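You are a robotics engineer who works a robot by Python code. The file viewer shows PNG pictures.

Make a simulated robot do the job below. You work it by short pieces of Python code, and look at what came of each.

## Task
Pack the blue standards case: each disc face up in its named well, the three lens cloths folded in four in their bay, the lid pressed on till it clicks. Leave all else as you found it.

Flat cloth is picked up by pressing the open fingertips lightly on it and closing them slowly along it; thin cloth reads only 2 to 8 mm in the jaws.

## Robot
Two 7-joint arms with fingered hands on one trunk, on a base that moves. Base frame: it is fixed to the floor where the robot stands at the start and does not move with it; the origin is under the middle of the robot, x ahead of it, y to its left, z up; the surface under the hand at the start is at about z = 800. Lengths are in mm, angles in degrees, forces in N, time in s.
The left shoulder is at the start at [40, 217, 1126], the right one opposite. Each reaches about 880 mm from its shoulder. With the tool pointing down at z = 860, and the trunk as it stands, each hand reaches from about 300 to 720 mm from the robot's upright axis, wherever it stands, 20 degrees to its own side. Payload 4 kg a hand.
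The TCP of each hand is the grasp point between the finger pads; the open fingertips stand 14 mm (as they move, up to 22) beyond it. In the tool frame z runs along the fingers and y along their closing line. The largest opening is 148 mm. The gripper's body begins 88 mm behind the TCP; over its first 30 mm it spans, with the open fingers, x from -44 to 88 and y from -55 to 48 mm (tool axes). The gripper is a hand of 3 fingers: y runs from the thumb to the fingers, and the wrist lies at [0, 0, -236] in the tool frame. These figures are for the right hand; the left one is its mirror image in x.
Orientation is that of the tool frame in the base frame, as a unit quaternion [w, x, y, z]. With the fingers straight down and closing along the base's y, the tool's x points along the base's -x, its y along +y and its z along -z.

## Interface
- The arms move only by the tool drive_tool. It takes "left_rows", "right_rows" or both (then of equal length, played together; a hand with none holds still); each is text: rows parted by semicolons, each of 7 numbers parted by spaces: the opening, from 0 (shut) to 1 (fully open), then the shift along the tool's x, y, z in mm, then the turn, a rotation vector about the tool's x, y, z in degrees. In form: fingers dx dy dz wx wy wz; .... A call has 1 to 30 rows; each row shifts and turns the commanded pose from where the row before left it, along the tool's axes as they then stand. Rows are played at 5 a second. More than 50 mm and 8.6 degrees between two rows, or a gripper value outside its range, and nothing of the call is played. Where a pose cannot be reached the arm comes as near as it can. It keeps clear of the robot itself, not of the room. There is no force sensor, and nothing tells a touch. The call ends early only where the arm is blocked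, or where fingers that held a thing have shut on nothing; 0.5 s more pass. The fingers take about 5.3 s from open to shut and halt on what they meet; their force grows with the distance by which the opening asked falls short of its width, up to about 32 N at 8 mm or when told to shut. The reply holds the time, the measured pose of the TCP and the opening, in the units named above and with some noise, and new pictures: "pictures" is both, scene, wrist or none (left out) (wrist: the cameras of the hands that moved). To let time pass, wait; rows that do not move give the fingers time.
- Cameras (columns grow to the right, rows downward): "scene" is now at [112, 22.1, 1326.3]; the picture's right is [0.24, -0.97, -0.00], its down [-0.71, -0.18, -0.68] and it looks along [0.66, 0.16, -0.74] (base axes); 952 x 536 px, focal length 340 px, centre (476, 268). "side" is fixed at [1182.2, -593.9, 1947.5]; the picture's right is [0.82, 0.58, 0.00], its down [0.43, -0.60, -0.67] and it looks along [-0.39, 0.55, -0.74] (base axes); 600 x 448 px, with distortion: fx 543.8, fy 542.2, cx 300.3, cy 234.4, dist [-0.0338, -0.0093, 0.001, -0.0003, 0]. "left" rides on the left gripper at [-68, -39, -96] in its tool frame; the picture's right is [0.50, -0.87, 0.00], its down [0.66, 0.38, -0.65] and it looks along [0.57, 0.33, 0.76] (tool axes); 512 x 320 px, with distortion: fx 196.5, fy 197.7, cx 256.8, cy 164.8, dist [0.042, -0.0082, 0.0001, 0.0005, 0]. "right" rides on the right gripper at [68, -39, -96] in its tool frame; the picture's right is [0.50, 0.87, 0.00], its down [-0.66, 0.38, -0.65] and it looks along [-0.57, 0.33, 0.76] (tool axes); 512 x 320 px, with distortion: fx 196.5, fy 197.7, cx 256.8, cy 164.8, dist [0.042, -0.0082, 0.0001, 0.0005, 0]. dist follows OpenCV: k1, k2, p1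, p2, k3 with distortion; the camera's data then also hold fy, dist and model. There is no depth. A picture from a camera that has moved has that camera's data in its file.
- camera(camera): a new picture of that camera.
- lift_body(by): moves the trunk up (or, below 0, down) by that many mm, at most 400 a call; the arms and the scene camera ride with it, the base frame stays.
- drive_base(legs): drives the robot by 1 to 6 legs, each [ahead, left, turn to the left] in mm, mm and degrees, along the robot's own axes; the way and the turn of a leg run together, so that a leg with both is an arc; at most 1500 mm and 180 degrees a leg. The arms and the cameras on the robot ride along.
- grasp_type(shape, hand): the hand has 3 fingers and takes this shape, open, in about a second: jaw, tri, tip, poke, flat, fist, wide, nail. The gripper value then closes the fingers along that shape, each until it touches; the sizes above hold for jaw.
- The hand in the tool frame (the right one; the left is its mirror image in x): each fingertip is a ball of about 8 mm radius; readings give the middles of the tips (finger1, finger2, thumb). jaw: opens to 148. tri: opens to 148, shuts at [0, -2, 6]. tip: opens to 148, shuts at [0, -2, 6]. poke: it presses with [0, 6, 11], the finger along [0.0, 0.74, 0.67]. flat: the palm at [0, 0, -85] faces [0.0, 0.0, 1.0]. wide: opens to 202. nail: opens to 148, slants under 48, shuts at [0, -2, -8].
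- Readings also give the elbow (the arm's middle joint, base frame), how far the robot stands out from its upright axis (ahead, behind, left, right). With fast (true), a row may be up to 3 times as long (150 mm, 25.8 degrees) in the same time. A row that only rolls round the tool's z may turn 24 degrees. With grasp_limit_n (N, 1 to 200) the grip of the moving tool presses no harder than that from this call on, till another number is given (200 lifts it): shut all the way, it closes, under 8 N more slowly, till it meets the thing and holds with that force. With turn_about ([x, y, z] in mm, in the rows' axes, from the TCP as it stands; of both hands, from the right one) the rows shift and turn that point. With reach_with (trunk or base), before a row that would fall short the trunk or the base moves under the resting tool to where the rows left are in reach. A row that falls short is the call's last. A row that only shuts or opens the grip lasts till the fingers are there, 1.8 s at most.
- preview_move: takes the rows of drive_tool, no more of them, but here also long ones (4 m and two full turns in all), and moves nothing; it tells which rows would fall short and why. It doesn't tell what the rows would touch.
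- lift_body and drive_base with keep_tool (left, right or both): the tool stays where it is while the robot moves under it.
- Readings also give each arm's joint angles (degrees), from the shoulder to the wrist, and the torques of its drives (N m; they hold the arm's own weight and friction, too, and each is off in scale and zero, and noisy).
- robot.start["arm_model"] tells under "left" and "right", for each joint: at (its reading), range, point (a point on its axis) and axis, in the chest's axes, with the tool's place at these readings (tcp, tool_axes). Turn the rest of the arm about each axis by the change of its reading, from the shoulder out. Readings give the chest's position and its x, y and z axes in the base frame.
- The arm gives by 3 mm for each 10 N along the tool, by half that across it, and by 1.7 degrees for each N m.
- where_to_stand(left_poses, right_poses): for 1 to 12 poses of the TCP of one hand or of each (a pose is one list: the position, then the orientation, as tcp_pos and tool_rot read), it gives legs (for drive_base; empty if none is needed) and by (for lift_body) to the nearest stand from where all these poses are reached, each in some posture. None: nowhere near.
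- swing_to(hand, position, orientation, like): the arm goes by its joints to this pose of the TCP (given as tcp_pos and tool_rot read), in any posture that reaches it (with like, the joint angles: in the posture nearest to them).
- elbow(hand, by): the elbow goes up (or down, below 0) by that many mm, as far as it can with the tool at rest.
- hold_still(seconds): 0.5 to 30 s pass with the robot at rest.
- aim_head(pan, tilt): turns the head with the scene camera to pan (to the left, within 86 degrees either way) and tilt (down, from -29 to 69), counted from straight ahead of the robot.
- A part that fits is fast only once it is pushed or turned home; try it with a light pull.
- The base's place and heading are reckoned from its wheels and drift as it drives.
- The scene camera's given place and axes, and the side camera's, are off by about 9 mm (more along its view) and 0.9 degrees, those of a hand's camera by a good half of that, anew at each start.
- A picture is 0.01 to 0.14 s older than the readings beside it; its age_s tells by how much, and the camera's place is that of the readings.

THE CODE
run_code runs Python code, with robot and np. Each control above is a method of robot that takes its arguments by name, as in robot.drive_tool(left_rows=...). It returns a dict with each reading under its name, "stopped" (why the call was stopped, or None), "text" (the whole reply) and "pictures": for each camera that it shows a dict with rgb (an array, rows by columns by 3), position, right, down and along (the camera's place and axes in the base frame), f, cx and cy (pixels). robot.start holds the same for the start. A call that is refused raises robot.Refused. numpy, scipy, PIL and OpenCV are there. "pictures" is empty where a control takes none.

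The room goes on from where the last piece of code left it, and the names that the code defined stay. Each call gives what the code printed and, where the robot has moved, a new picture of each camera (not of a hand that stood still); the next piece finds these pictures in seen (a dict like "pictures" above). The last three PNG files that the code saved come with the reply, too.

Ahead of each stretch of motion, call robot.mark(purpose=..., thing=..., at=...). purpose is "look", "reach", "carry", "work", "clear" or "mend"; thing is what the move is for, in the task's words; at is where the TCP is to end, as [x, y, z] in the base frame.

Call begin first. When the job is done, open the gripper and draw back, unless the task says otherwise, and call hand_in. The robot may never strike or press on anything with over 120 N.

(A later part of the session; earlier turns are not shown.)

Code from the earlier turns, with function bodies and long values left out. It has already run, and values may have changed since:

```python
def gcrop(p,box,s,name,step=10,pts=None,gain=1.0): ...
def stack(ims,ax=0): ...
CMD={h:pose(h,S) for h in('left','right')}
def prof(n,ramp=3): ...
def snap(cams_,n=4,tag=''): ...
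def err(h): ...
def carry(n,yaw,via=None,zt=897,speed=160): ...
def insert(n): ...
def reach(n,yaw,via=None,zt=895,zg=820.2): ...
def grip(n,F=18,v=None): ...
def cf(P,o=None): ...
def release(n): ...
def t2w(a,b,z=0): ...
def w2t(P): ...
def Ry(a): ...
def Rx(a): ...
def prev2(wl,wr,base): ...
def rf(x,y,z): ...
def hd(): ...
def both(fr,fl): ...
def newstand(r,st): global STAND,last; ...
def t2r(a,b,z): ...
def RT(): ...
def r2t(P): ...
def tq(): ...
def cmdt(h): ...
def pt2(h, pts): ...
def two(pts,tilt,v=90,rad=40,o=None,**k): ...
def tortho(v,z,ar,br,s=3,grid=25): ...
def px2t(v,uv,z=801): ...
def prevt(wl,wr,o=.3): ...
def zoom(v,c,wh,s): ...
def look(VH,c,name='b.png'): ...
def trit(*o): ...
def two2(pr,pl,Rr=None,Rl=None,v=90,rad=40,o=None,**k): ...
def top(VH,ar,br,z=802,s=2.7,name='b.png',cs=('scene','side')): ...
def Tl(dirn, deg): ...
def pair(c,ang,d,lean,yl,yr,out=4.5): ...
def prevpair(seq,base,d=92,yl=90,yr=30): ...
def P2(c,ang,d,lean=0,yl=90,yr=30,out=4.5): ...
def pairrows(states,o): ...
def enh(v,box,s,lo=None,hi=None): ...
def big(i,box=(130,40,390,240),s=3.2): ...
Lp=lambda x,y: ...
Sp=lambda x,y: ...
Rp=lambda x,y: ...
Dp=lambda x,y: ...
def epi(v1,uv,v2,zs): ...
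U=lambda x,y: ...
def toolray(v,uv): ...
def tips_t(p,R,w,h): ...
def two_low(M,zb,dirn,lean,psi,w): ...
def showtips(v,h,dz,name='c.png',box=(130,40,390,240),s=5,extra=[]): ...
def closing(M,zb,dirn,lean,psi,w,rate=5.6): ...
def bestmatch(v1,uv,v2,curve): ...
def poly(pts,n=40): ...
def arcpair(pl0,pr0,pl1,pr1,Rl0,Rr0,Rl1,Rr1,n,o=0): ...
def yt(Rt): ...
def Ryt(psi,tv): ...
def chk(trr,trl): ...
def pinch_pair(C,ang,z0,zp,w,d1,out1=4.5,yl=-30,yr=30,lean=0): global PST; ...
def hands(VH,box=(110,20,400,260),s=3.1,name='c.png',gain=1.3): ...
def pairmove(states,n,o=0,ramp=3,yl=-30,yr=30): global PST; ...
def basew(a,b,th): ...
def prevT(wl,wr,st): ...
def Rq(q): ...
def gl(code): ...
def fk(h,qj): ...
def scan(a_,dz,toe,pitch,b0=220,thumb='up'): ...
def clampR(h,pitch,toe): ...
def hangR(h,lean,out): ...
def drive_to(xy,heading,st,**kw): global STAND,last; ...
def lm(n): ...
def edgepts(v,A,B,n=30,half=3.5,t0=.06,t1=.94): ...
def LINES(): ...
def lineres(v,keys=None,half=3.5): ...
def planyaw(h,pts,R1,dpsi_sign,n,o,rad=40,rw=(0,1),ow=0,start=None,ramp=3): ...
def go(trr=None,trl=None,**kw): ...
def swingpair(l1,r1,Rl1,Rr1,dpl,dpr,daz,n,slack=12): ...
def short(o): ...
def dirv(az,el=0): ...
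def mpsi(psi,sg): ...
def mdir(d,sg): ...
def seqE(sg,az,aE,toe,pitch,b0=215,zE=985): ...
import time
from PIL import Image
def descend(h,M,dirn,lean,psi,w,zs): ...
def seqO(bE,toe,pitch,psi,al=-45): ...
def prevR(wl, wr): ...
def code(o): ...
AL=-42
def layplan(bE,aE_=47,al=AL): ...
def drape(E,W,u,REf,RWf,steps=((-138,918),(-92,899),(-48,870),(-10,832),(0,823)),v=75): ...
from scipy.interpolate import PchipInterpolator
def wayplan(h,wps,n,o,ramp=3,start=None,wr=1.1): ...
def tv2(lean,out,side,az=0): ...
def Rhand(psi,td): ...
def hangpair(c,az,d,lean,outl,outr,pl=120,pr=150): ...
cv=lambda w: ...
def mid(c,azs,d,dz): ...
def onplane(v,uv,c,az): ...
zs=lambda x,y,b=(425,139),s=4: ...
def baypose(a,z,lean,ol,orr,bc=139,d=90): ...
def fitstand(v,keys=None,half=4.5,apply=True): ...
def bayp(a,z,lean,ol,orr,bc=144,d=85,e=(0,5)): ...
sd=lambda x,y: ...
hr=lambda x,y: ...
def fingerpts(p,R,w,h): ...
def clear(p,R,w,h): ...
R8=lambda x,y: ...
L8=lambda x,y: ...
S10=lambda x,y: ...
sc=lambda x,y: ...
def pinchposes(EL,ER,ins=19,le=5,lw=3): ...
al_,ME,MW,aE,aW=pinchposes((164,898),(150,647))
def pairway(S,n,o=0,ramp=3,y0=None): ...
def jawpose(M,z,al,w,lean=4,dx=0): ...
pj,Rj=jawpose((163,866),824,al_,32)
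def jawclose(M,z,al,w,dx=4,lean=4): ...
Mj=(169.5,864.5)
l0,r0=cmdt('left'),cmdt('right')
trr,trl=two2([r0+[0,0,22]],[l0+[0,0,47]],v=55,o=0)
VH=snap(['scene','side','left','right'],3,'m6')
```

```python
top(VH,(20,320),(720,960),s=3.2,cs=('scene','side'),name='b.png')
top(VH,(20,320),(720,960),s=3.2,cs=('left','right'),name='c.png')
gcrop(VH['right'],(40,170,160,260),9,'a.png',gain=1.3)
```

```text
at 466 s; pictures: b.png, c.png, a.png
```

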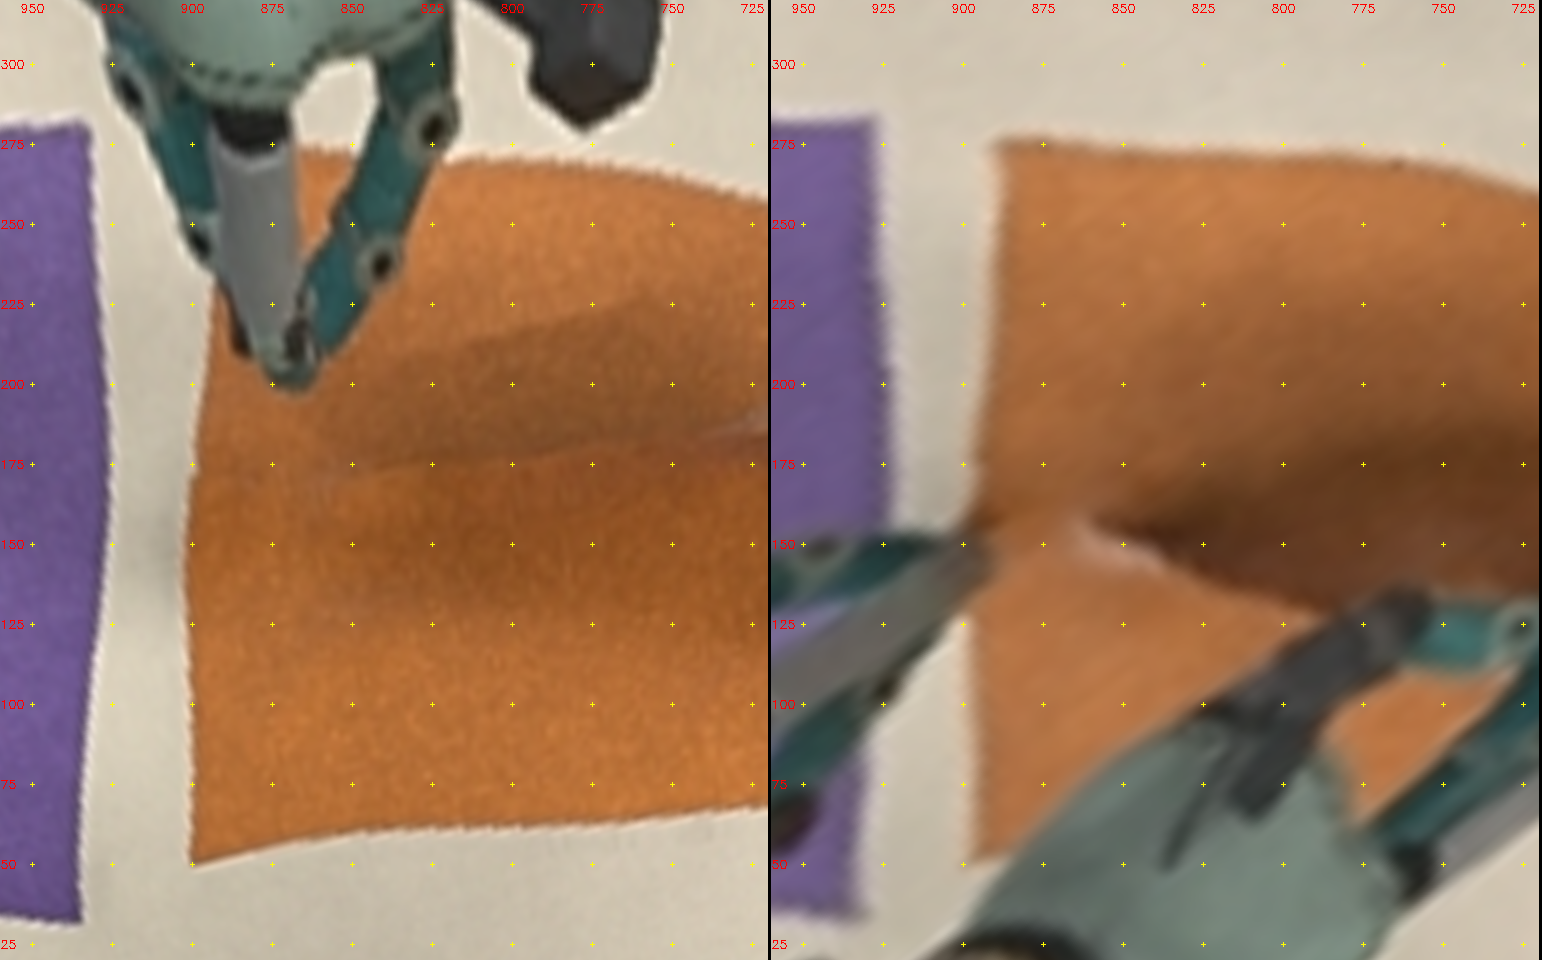

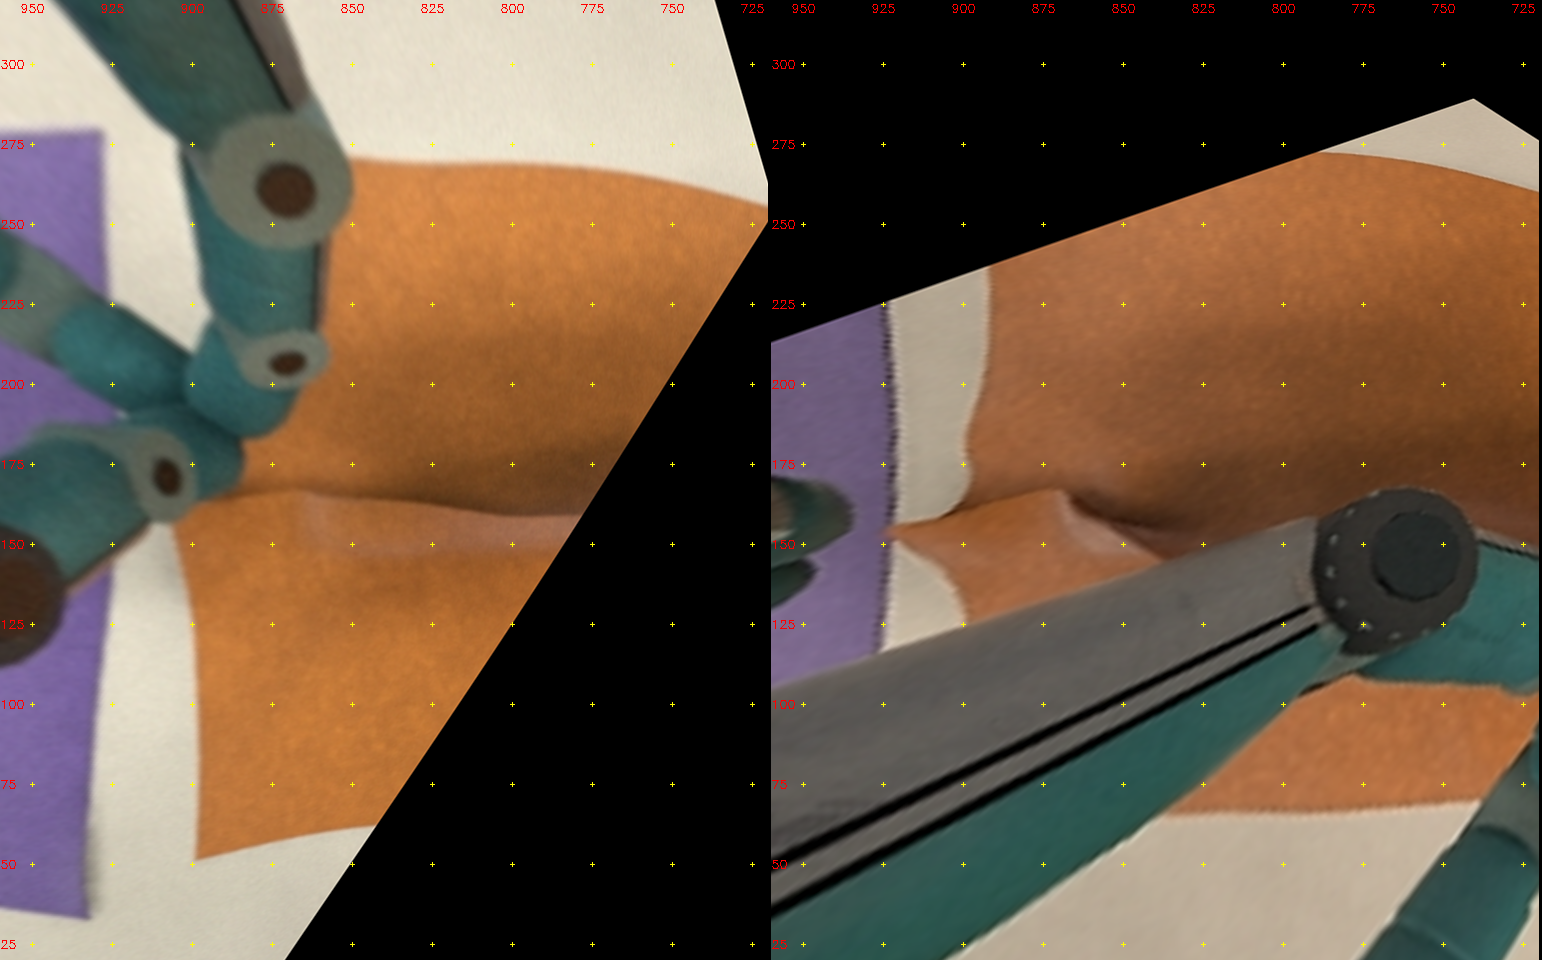

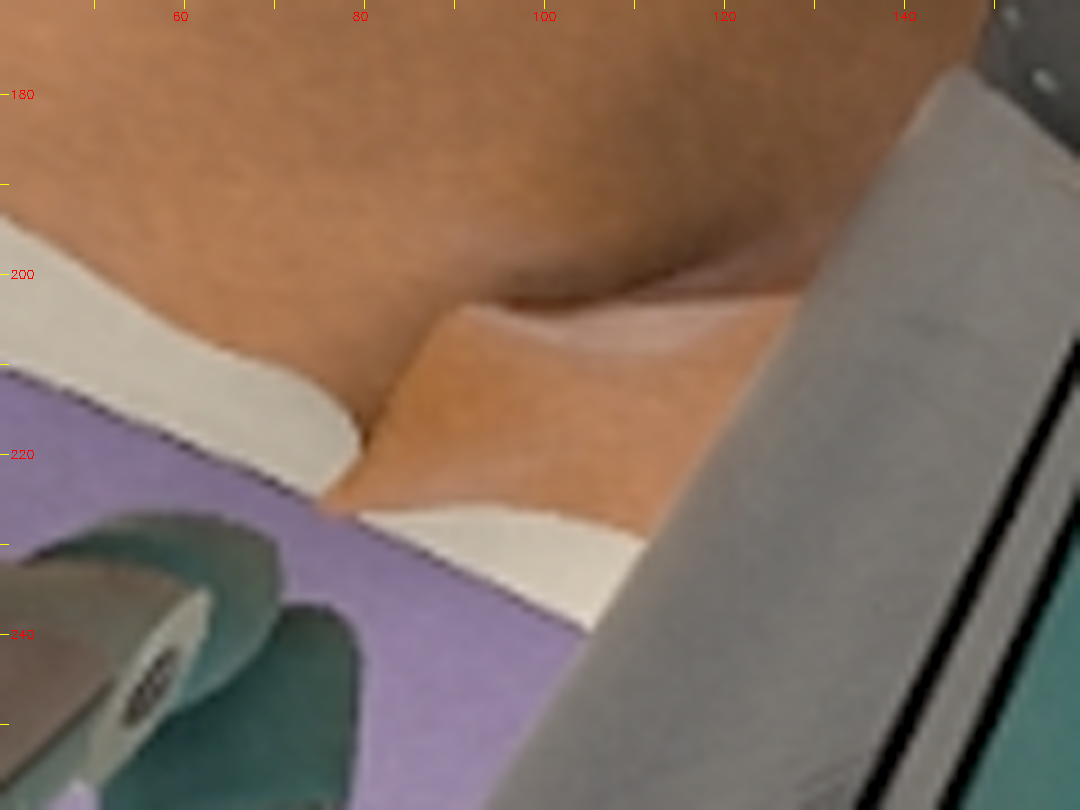

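```python
al2=-92; aE=(al2,3.5,30+al2,44); ME=np.array([164.5,878.])
pE,RE_=two_low(ME,808,*aE)
robot.mark(purpose='mend',thing='orange lens cloth',at=list(np.round(t2w(*two_low(ME,799,*aE[:3],0)[0]))))
trl=wayplan('left',[(pE+[1,-6,28],aE[2]-6,(al2,3.5)),(pE,aE[2],(al2,3.5))],10,44/148)
zE=797.9
trl+=descend('left',ME,*aE,[803,799.5,zE,zE])+closing(ME,zE,*aE)
chk(None,trl)
r=go(None,trl,grasp_limit_n=14)
VH=snap(['scene','side','left','right'],3,'m7')
top(VH,(-20,340),(590,970),s=2.2)
hands(VH,box=(0,20,400,290),s=2.3)
```

```text
left max step 8.8 max turn 6.1 23
left t 473.1 tcp [613.8 619.2 815.8] err [0.2 0.9 2.7] [ 0.1 -0.2 -0.2] w 0.8 tips [[-6.6, 5.7, 6.3], [5.2, 5.2, 7.1], [0.3, -9.3, 5.4]] q [98, 18, -117, 84, -105, 83, -114]
["left joints allow a turn about the tool's z of: [60.0, -310.0]"]
at 473 s; pictures: scene, left, side, b.png, c.png
```

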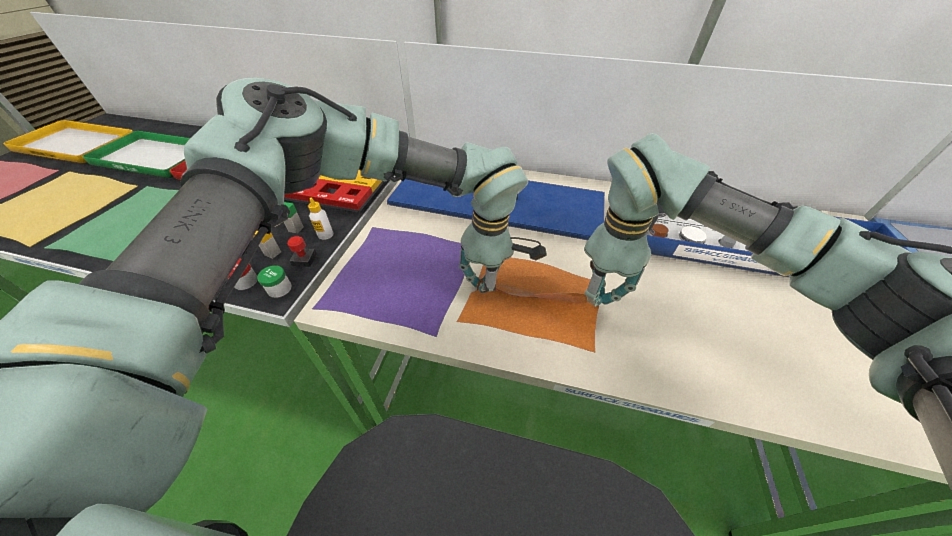

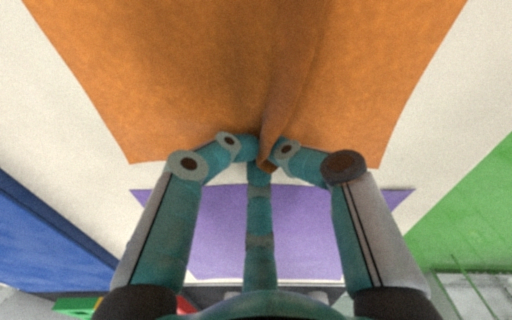

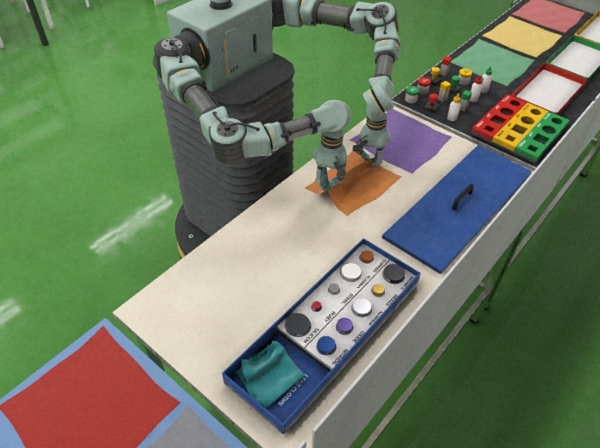

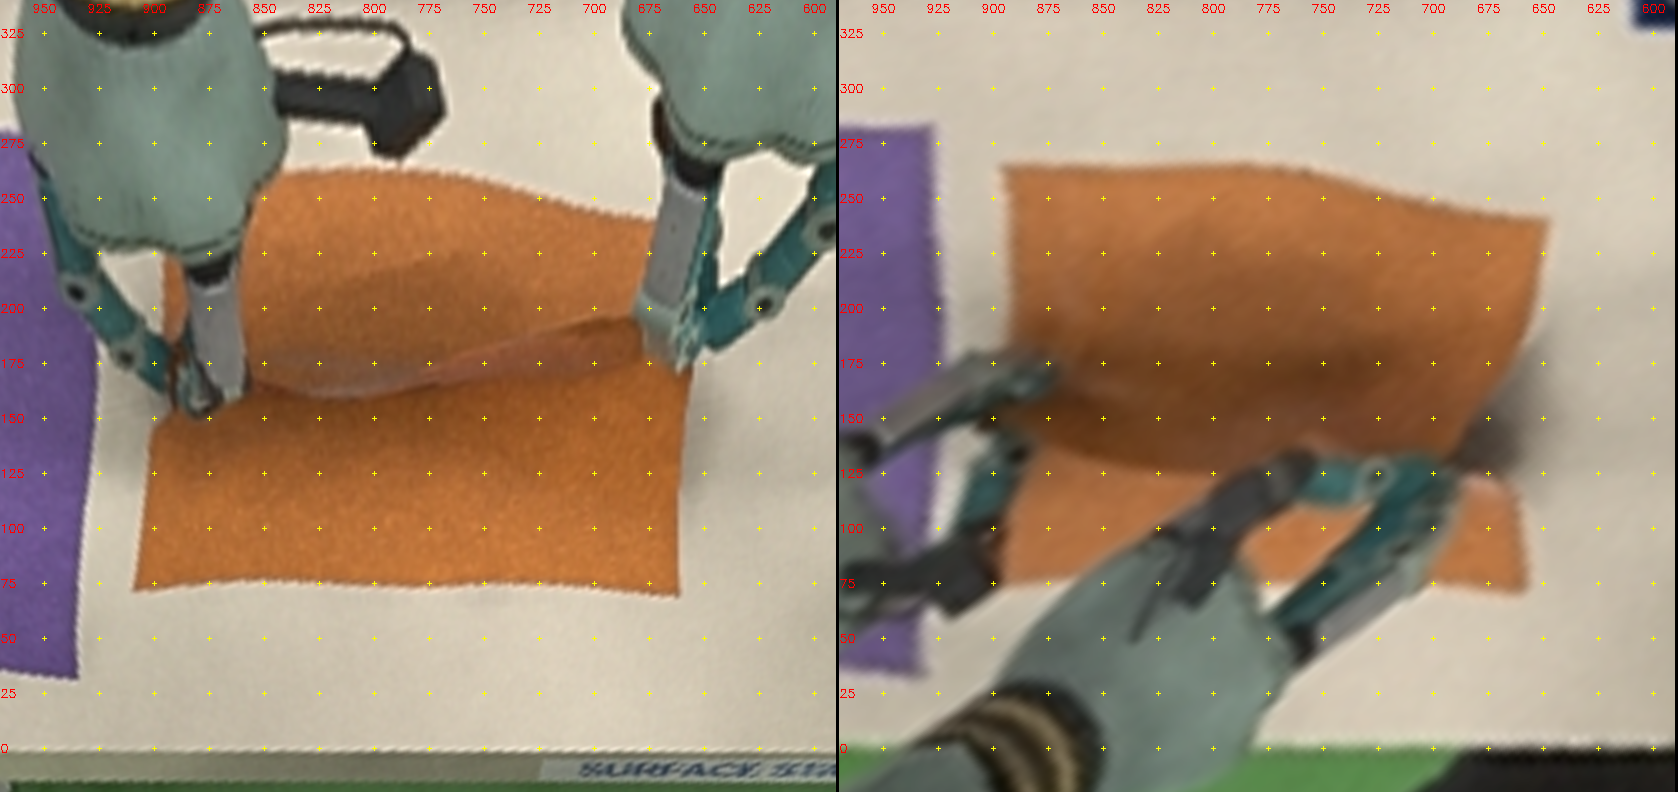

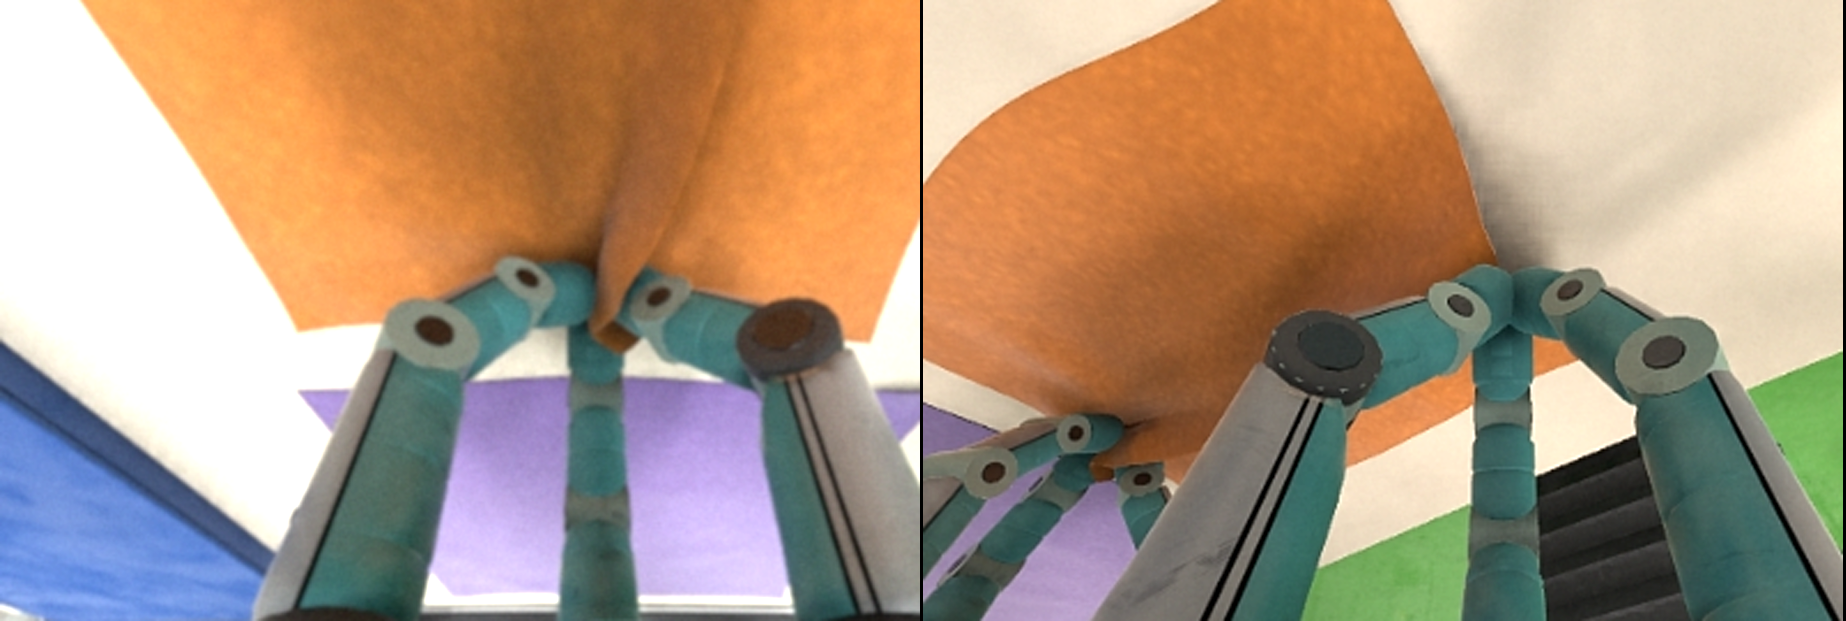

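```python
def tentrows(Es,als,dzs,d,n,tl0=(0,0),tr0=(0,0),yoff=(30,210)):
    """left hand along Es, the right one at distance d in azimuth als; hands upright at the end"""
    l0,r0=cmdt('left'),cmdt('right'); u0=r0-l0; a0=np.degrees(np.arctan2(u0[1],u0[0])); d0=np.linalg.norm(u0)
    V=np.array([np.r_[l0,a0,u0[2],d0]]+[np.r_[E_,a_,z_,d] for E_,a_,z_ in zip(Es,als,dzs)])
    s=np.r_[0,np.cumsum(np.linalg.norm(np.diff(V,axis=0)*[1,1,1,1.5,.5,0],axis=1))]; f=PchipInterpolator(s,V)
    (pl,tl),(pr,tr)=yt(RT().T@CMD['left'][1]),yt(RT().T@CMD['right'][1]); L=[];R_=[]
    wrap=lambda x:(x+180)%360-180
    el,er=wrap(pl-a0-yoff[0]),wrap(pr-a0-yoff[1])
    for t in prof(n):
        t=min(t,1); x=f(t*s[-1]); E_=x[:3]; W_=E_+dirv(x[3])*np.sqrt(x[5]**2-x[4]**2)+[0,0,x[4]]
        L.append((0,t2r(*E_),RT()@Ryt(x[3]+yoff[0]+el*(1-t),tl*(1-t)+np.array(tl0)*t))); R_.append((0,t2r(*W_),RT()@Ryt(x[3]+yoff[1]+er*(1-t),tr*(1-t)+np.array(tr0)*t)))
    return R_,L
DT=218
E=np.array([43,843,823.]); W=E+DT*dirv(AL)+[0,0,2]; u=dirv(AL+90); st=-145*u+[0,0,117]
l0=cmdt('left')
robot.mark(purpose='work',thing='orange lens cloth',at=list(np.round(t2w(*(E+st)))))
trr,trl=tentrows([l0+[-3,-3,85],l0+[-50,-35,130],E+st],[-93,-82,AL],[15,4,4],DT,22)
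chk(trr,trl)
r=go(trr,trl)
VH=snap(['scene','side','left','right'],3,'m8')
look(VH,(30,660,880))
```

```text
right max step 14.4 max turn 4.0 22
left max step 21.7 max turn 3.9 22
dist [223. 222. 221. 219. 218. 218. 218. 218. 218. 218. 218. 218. 218. 218. 218. 218. 218. 218. 218. 218. 218. 218.]
right t 478.8 tcp [530.9 333.6 944. ] err [0.6 1.1 0. ] [ 0.1 -0.1 -0.1] w 0.0 tips [[5.3, 5.4, 6.8], [-8.1, 3.6, 6.4], [-0.5, -8.2, 5.5]] q [95, 38, -85, 103, -126, 120, -54]
left t 478.8 tcp [382.5 493.7 939.6] err [ 0.   1.1 -0.4] [ 0.   0.2 -0.2] w 0.8 tips [[-6.6, 5.7, 6.3], [5.4, 5.1, 6.2], [0.3, -9.3, 5.4]] q [108, 7, -96, 119, -104, 93, -20]
["left joints allow a turn about the tool's z of: [150.0, -230.0]", "right joints allow a turn about the tool's z of: [250.0, -120.0]"]
scene box (484, 247) s 4
side box (219, 81) s 5
at 479 s; pictures: scene, right, left, side, b.png
```

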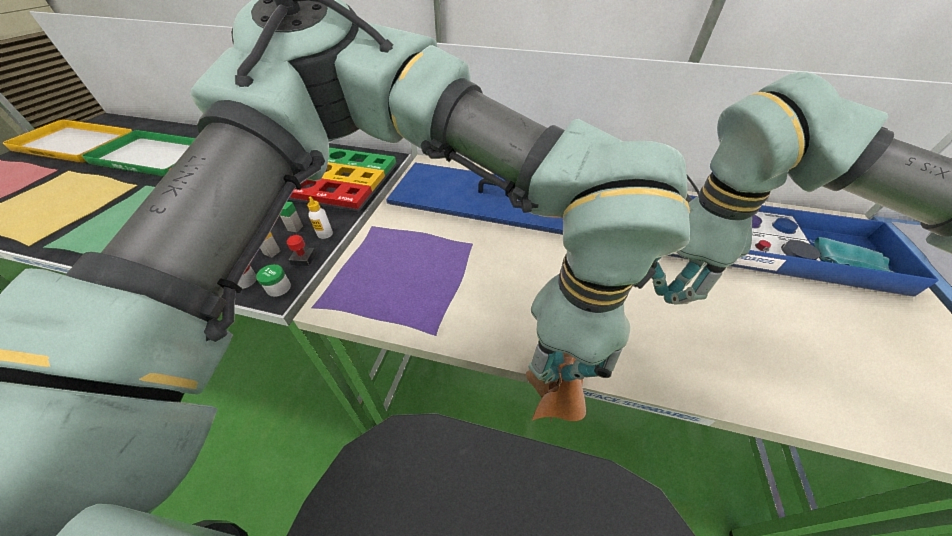

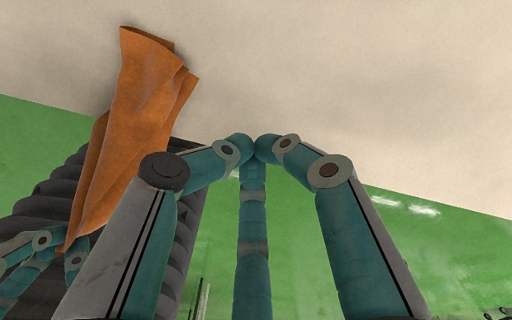

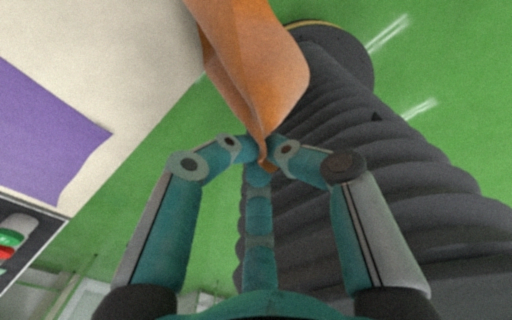

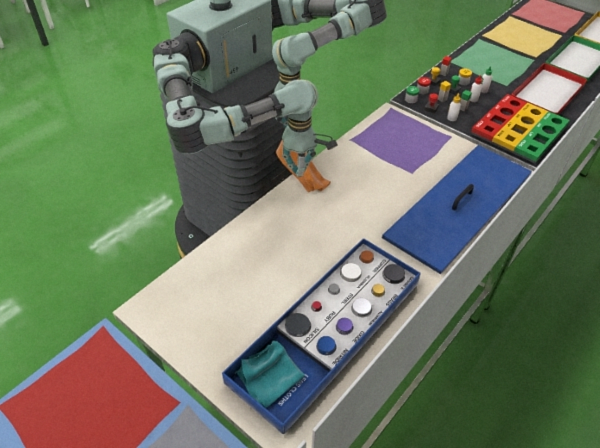

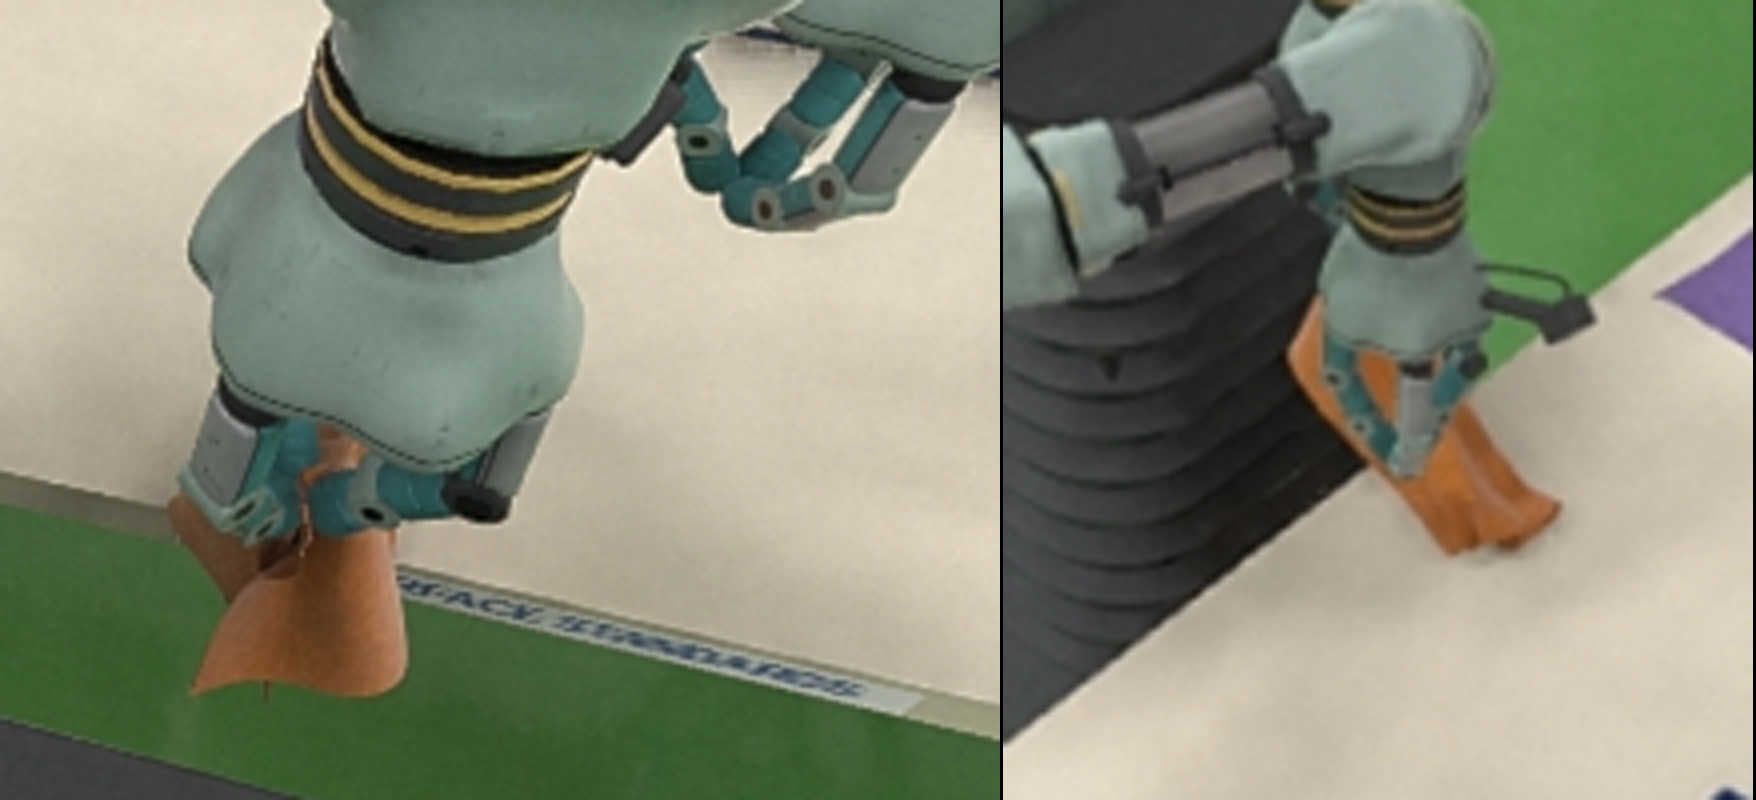

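```python
VH=snap(['scene','side','left','right'],5,'m9')
gcrop(VH['right'],(30,10,230,270),4,'a.png',gain=1.3)
Image.fromarray(stack([enh(VH['side'],(270,130,345,205),12),enh(VH['right'],(100,10,210,120),8)],1)).save('b.png')
gcrop(VH['left'],(150,0,350,190),5,'c.png',gain=1.1)
```

```text
at 479 s; pictures: a.png, b.png, c.png
```

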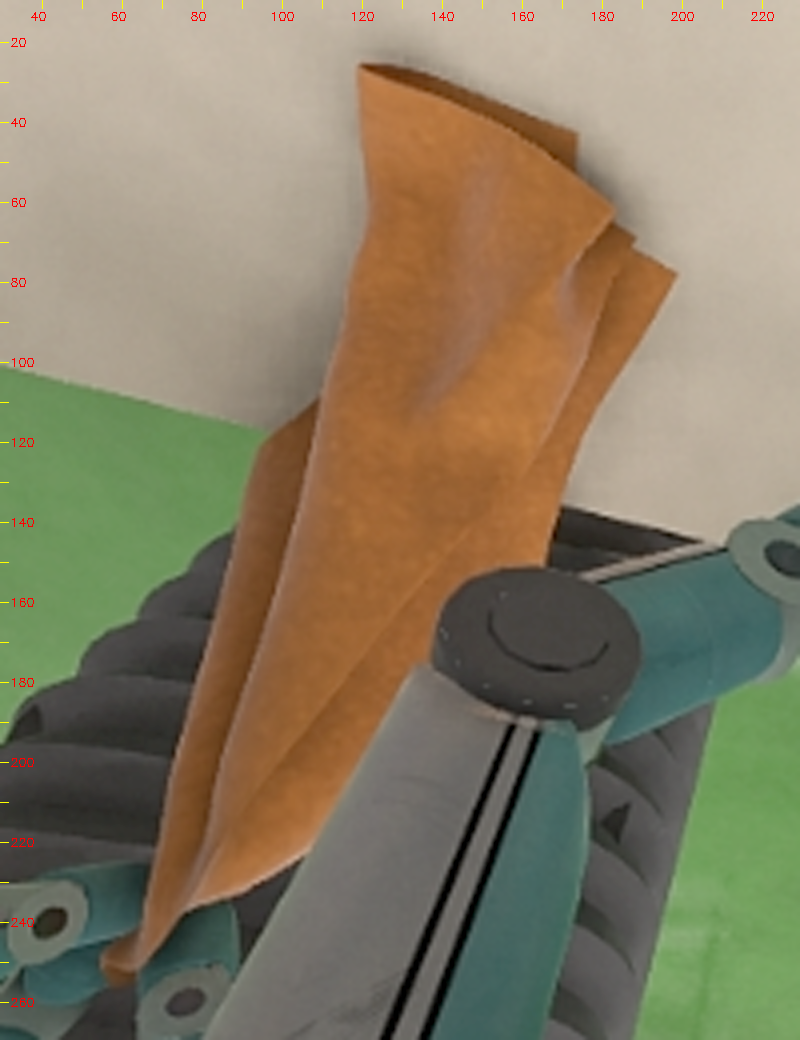

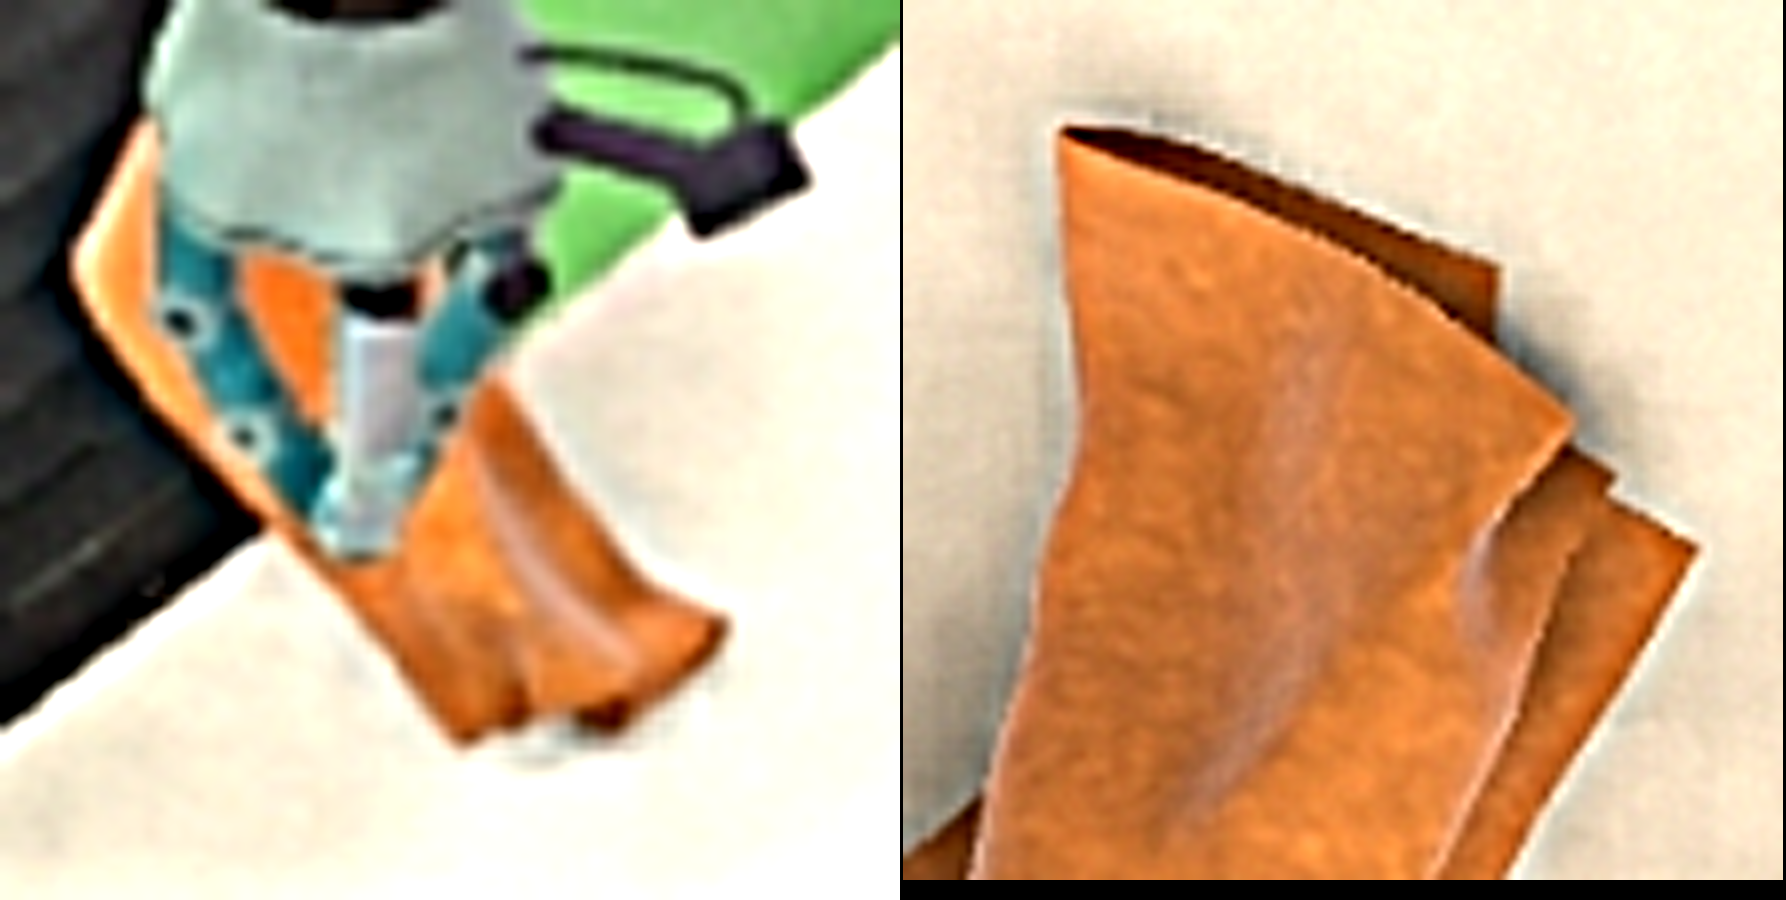

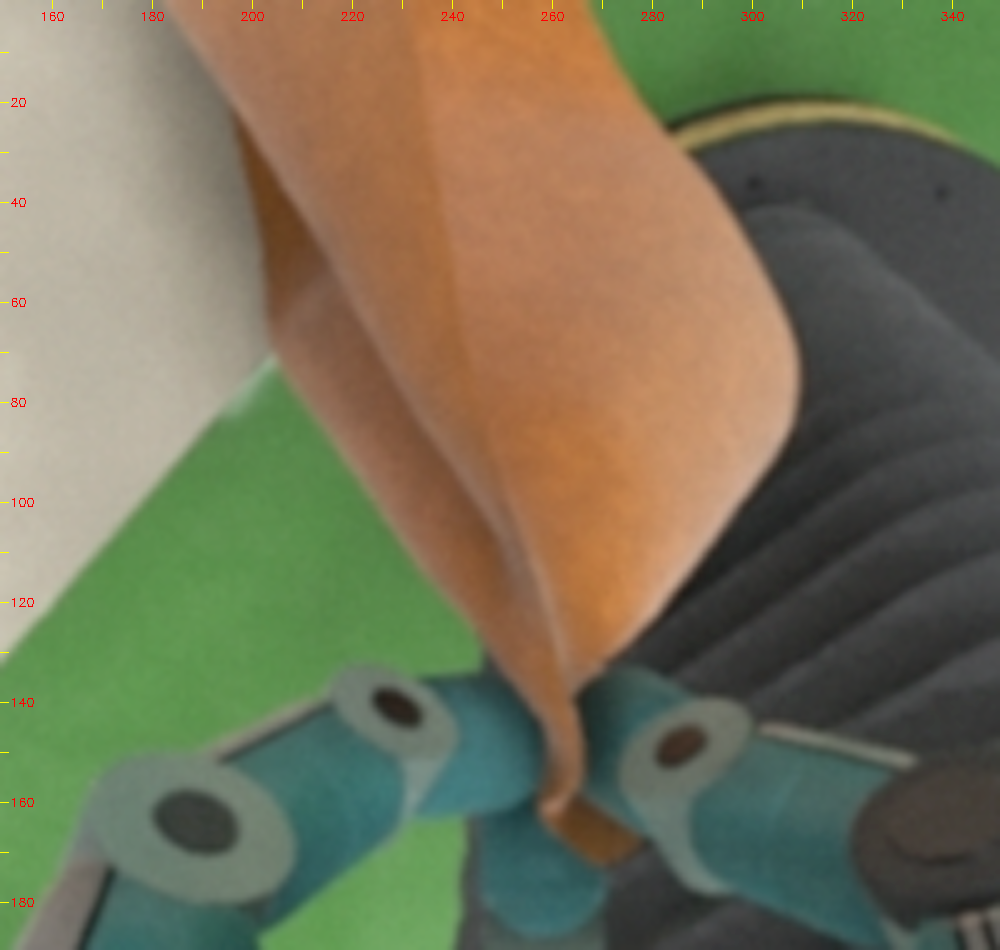

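```python
robot.mark(purpose='mend',thing='orange lens cloth',at=list(np.round(t2w(85,760,905))))
n=18
trl=wayplan('left',[((0,755,1040),-25,(280,4)),((70,790,1125),-50,(280,12))],n,0)
trr=wayplan('right',[((95,590,945),160,(265,30)),((75,630,940),145,(265,68))],n,[0,0,0,30/148])
chk(trr,trl)
r=go(trr,trl)
if r:
    time.sleep(2.5)
    VH=snap(['scene','side','left','right'],4,'m10')
    look(VH,(80,780,980))
    gcrop(VH['right'],(100,0,400,240),4,'c.png',gain=1.3)
```

```text
right max step 6.2 max turn 5.7 18
left max step 15.4 max turn 3.8 18
dist [216. 214. 210. 207. 206. 205. 206. 207. 209. 212. 215. 218. 223. 228. 233. 239. 243. 245.]
right t 483.1 tcp [502.1 376.9 939.7] err [ 0.8  1.  -0.3] [-0.1 -0.1  0. ] w 30.0 tips [[20.0, 11.8, 5.7], [-20.0, 10.6, 6.3], [-0.3, -22.8, 5.9]] q [42, 54, -38, 108, -80, 70, -45]
left t 483.1 tcp [ 511.1  536.6 1124.8] err [ 0.1  0.9 -0.2] [ 0.  -0.1 -0.1] w 0.6 tips [[-6.6, 5.7, 6.3], [5.4, 5.1, 6.2], [0.3, -9.3, 5.4]] q [131, 4, -108, 78, -92, 121, -116]
["left joints allow a turn about the tool's z of: [50.0, -290.0]", "right joints allow a turn about the tool's z of: [220.0, -120.0]"]
scene box (415, 162) s 4
side box (259, 42) s 5
at 484 s; pictures: scene, right, left, side, b.png, c.png
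```

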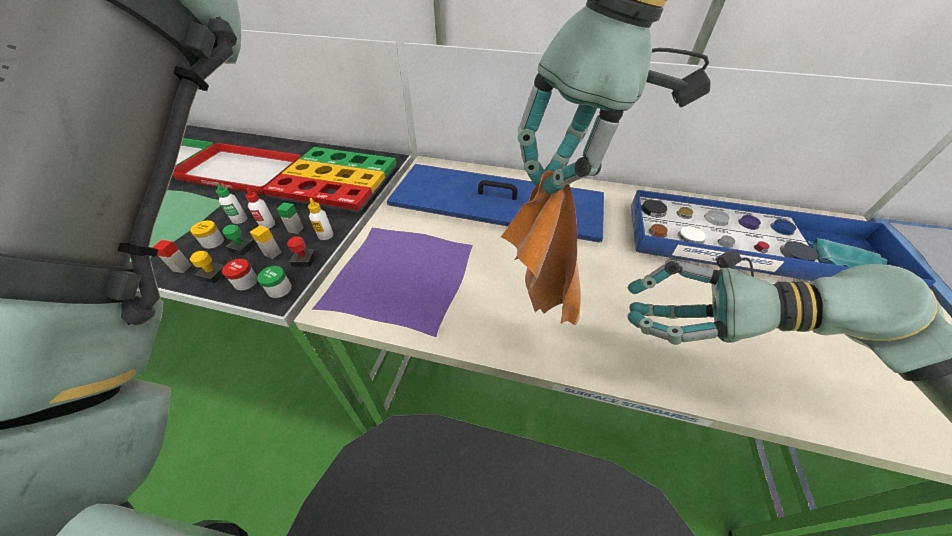

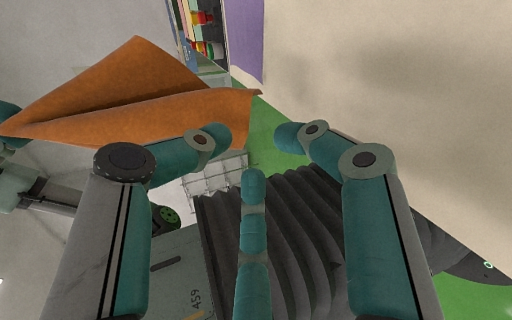

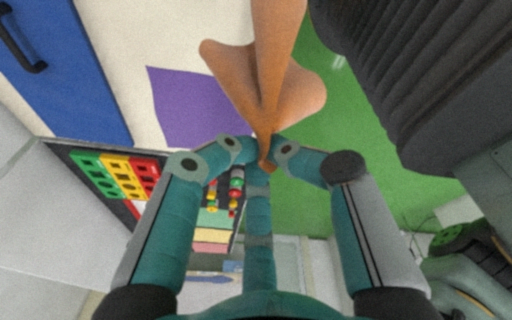

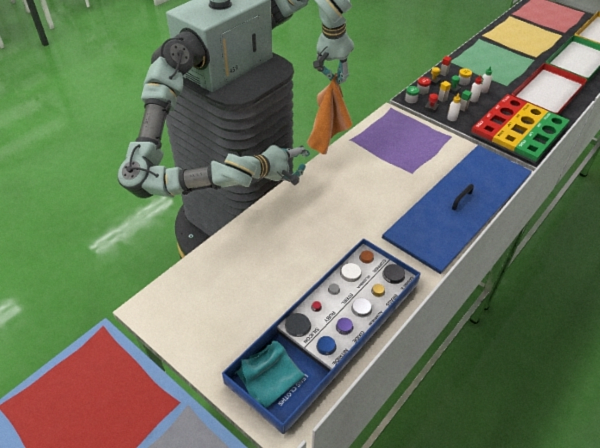

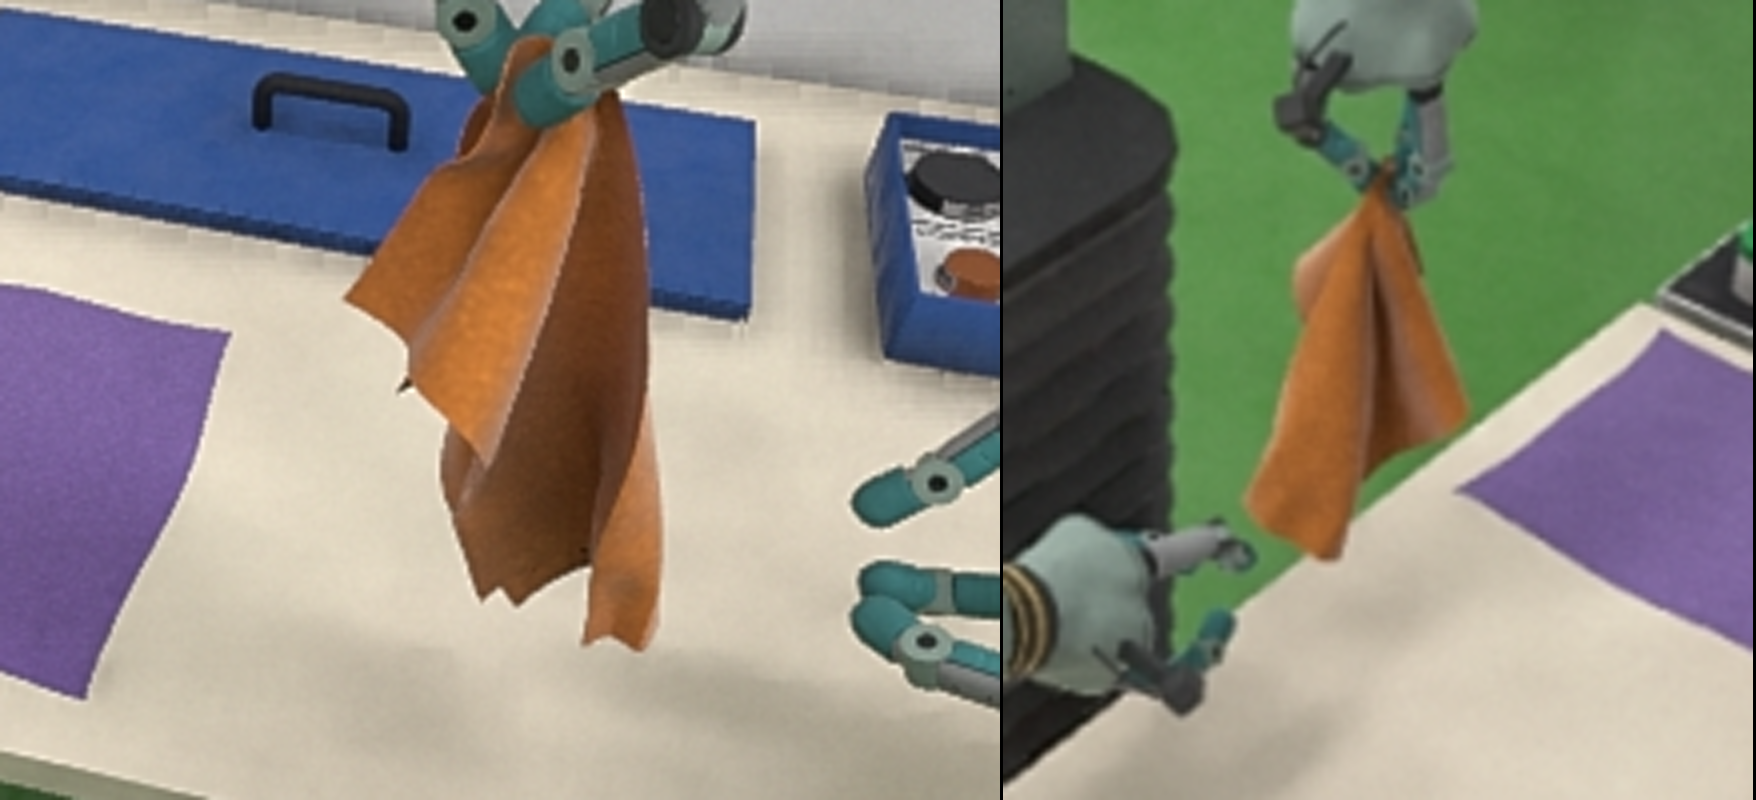

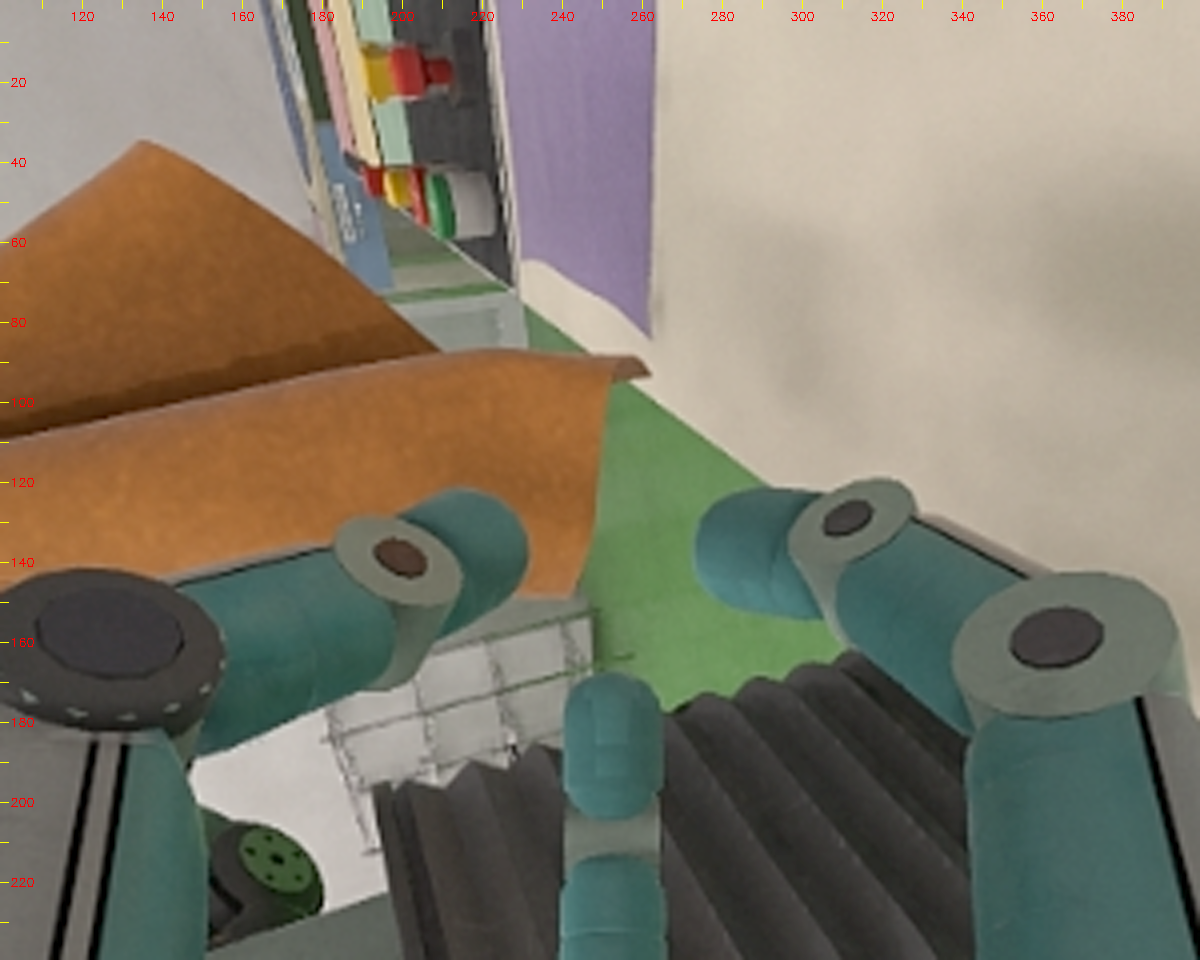

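```python
time.sleep(2.5)
VH=snap(['scene','side','left','right'],5,'m11')
gcrop(VH['scene'],(510,250,600,335),10,'a.png',gain=1.3,step=5)
gcrop(VH['side'],(295,100,365,165),13,'b.png',gain=1.2,step=5)
gcrop(VH['right'],(170,70,290,170),9,'c.png',gain=1.3)
```

```text
at 484 s; pictures: a.png, b.png, c.png
```

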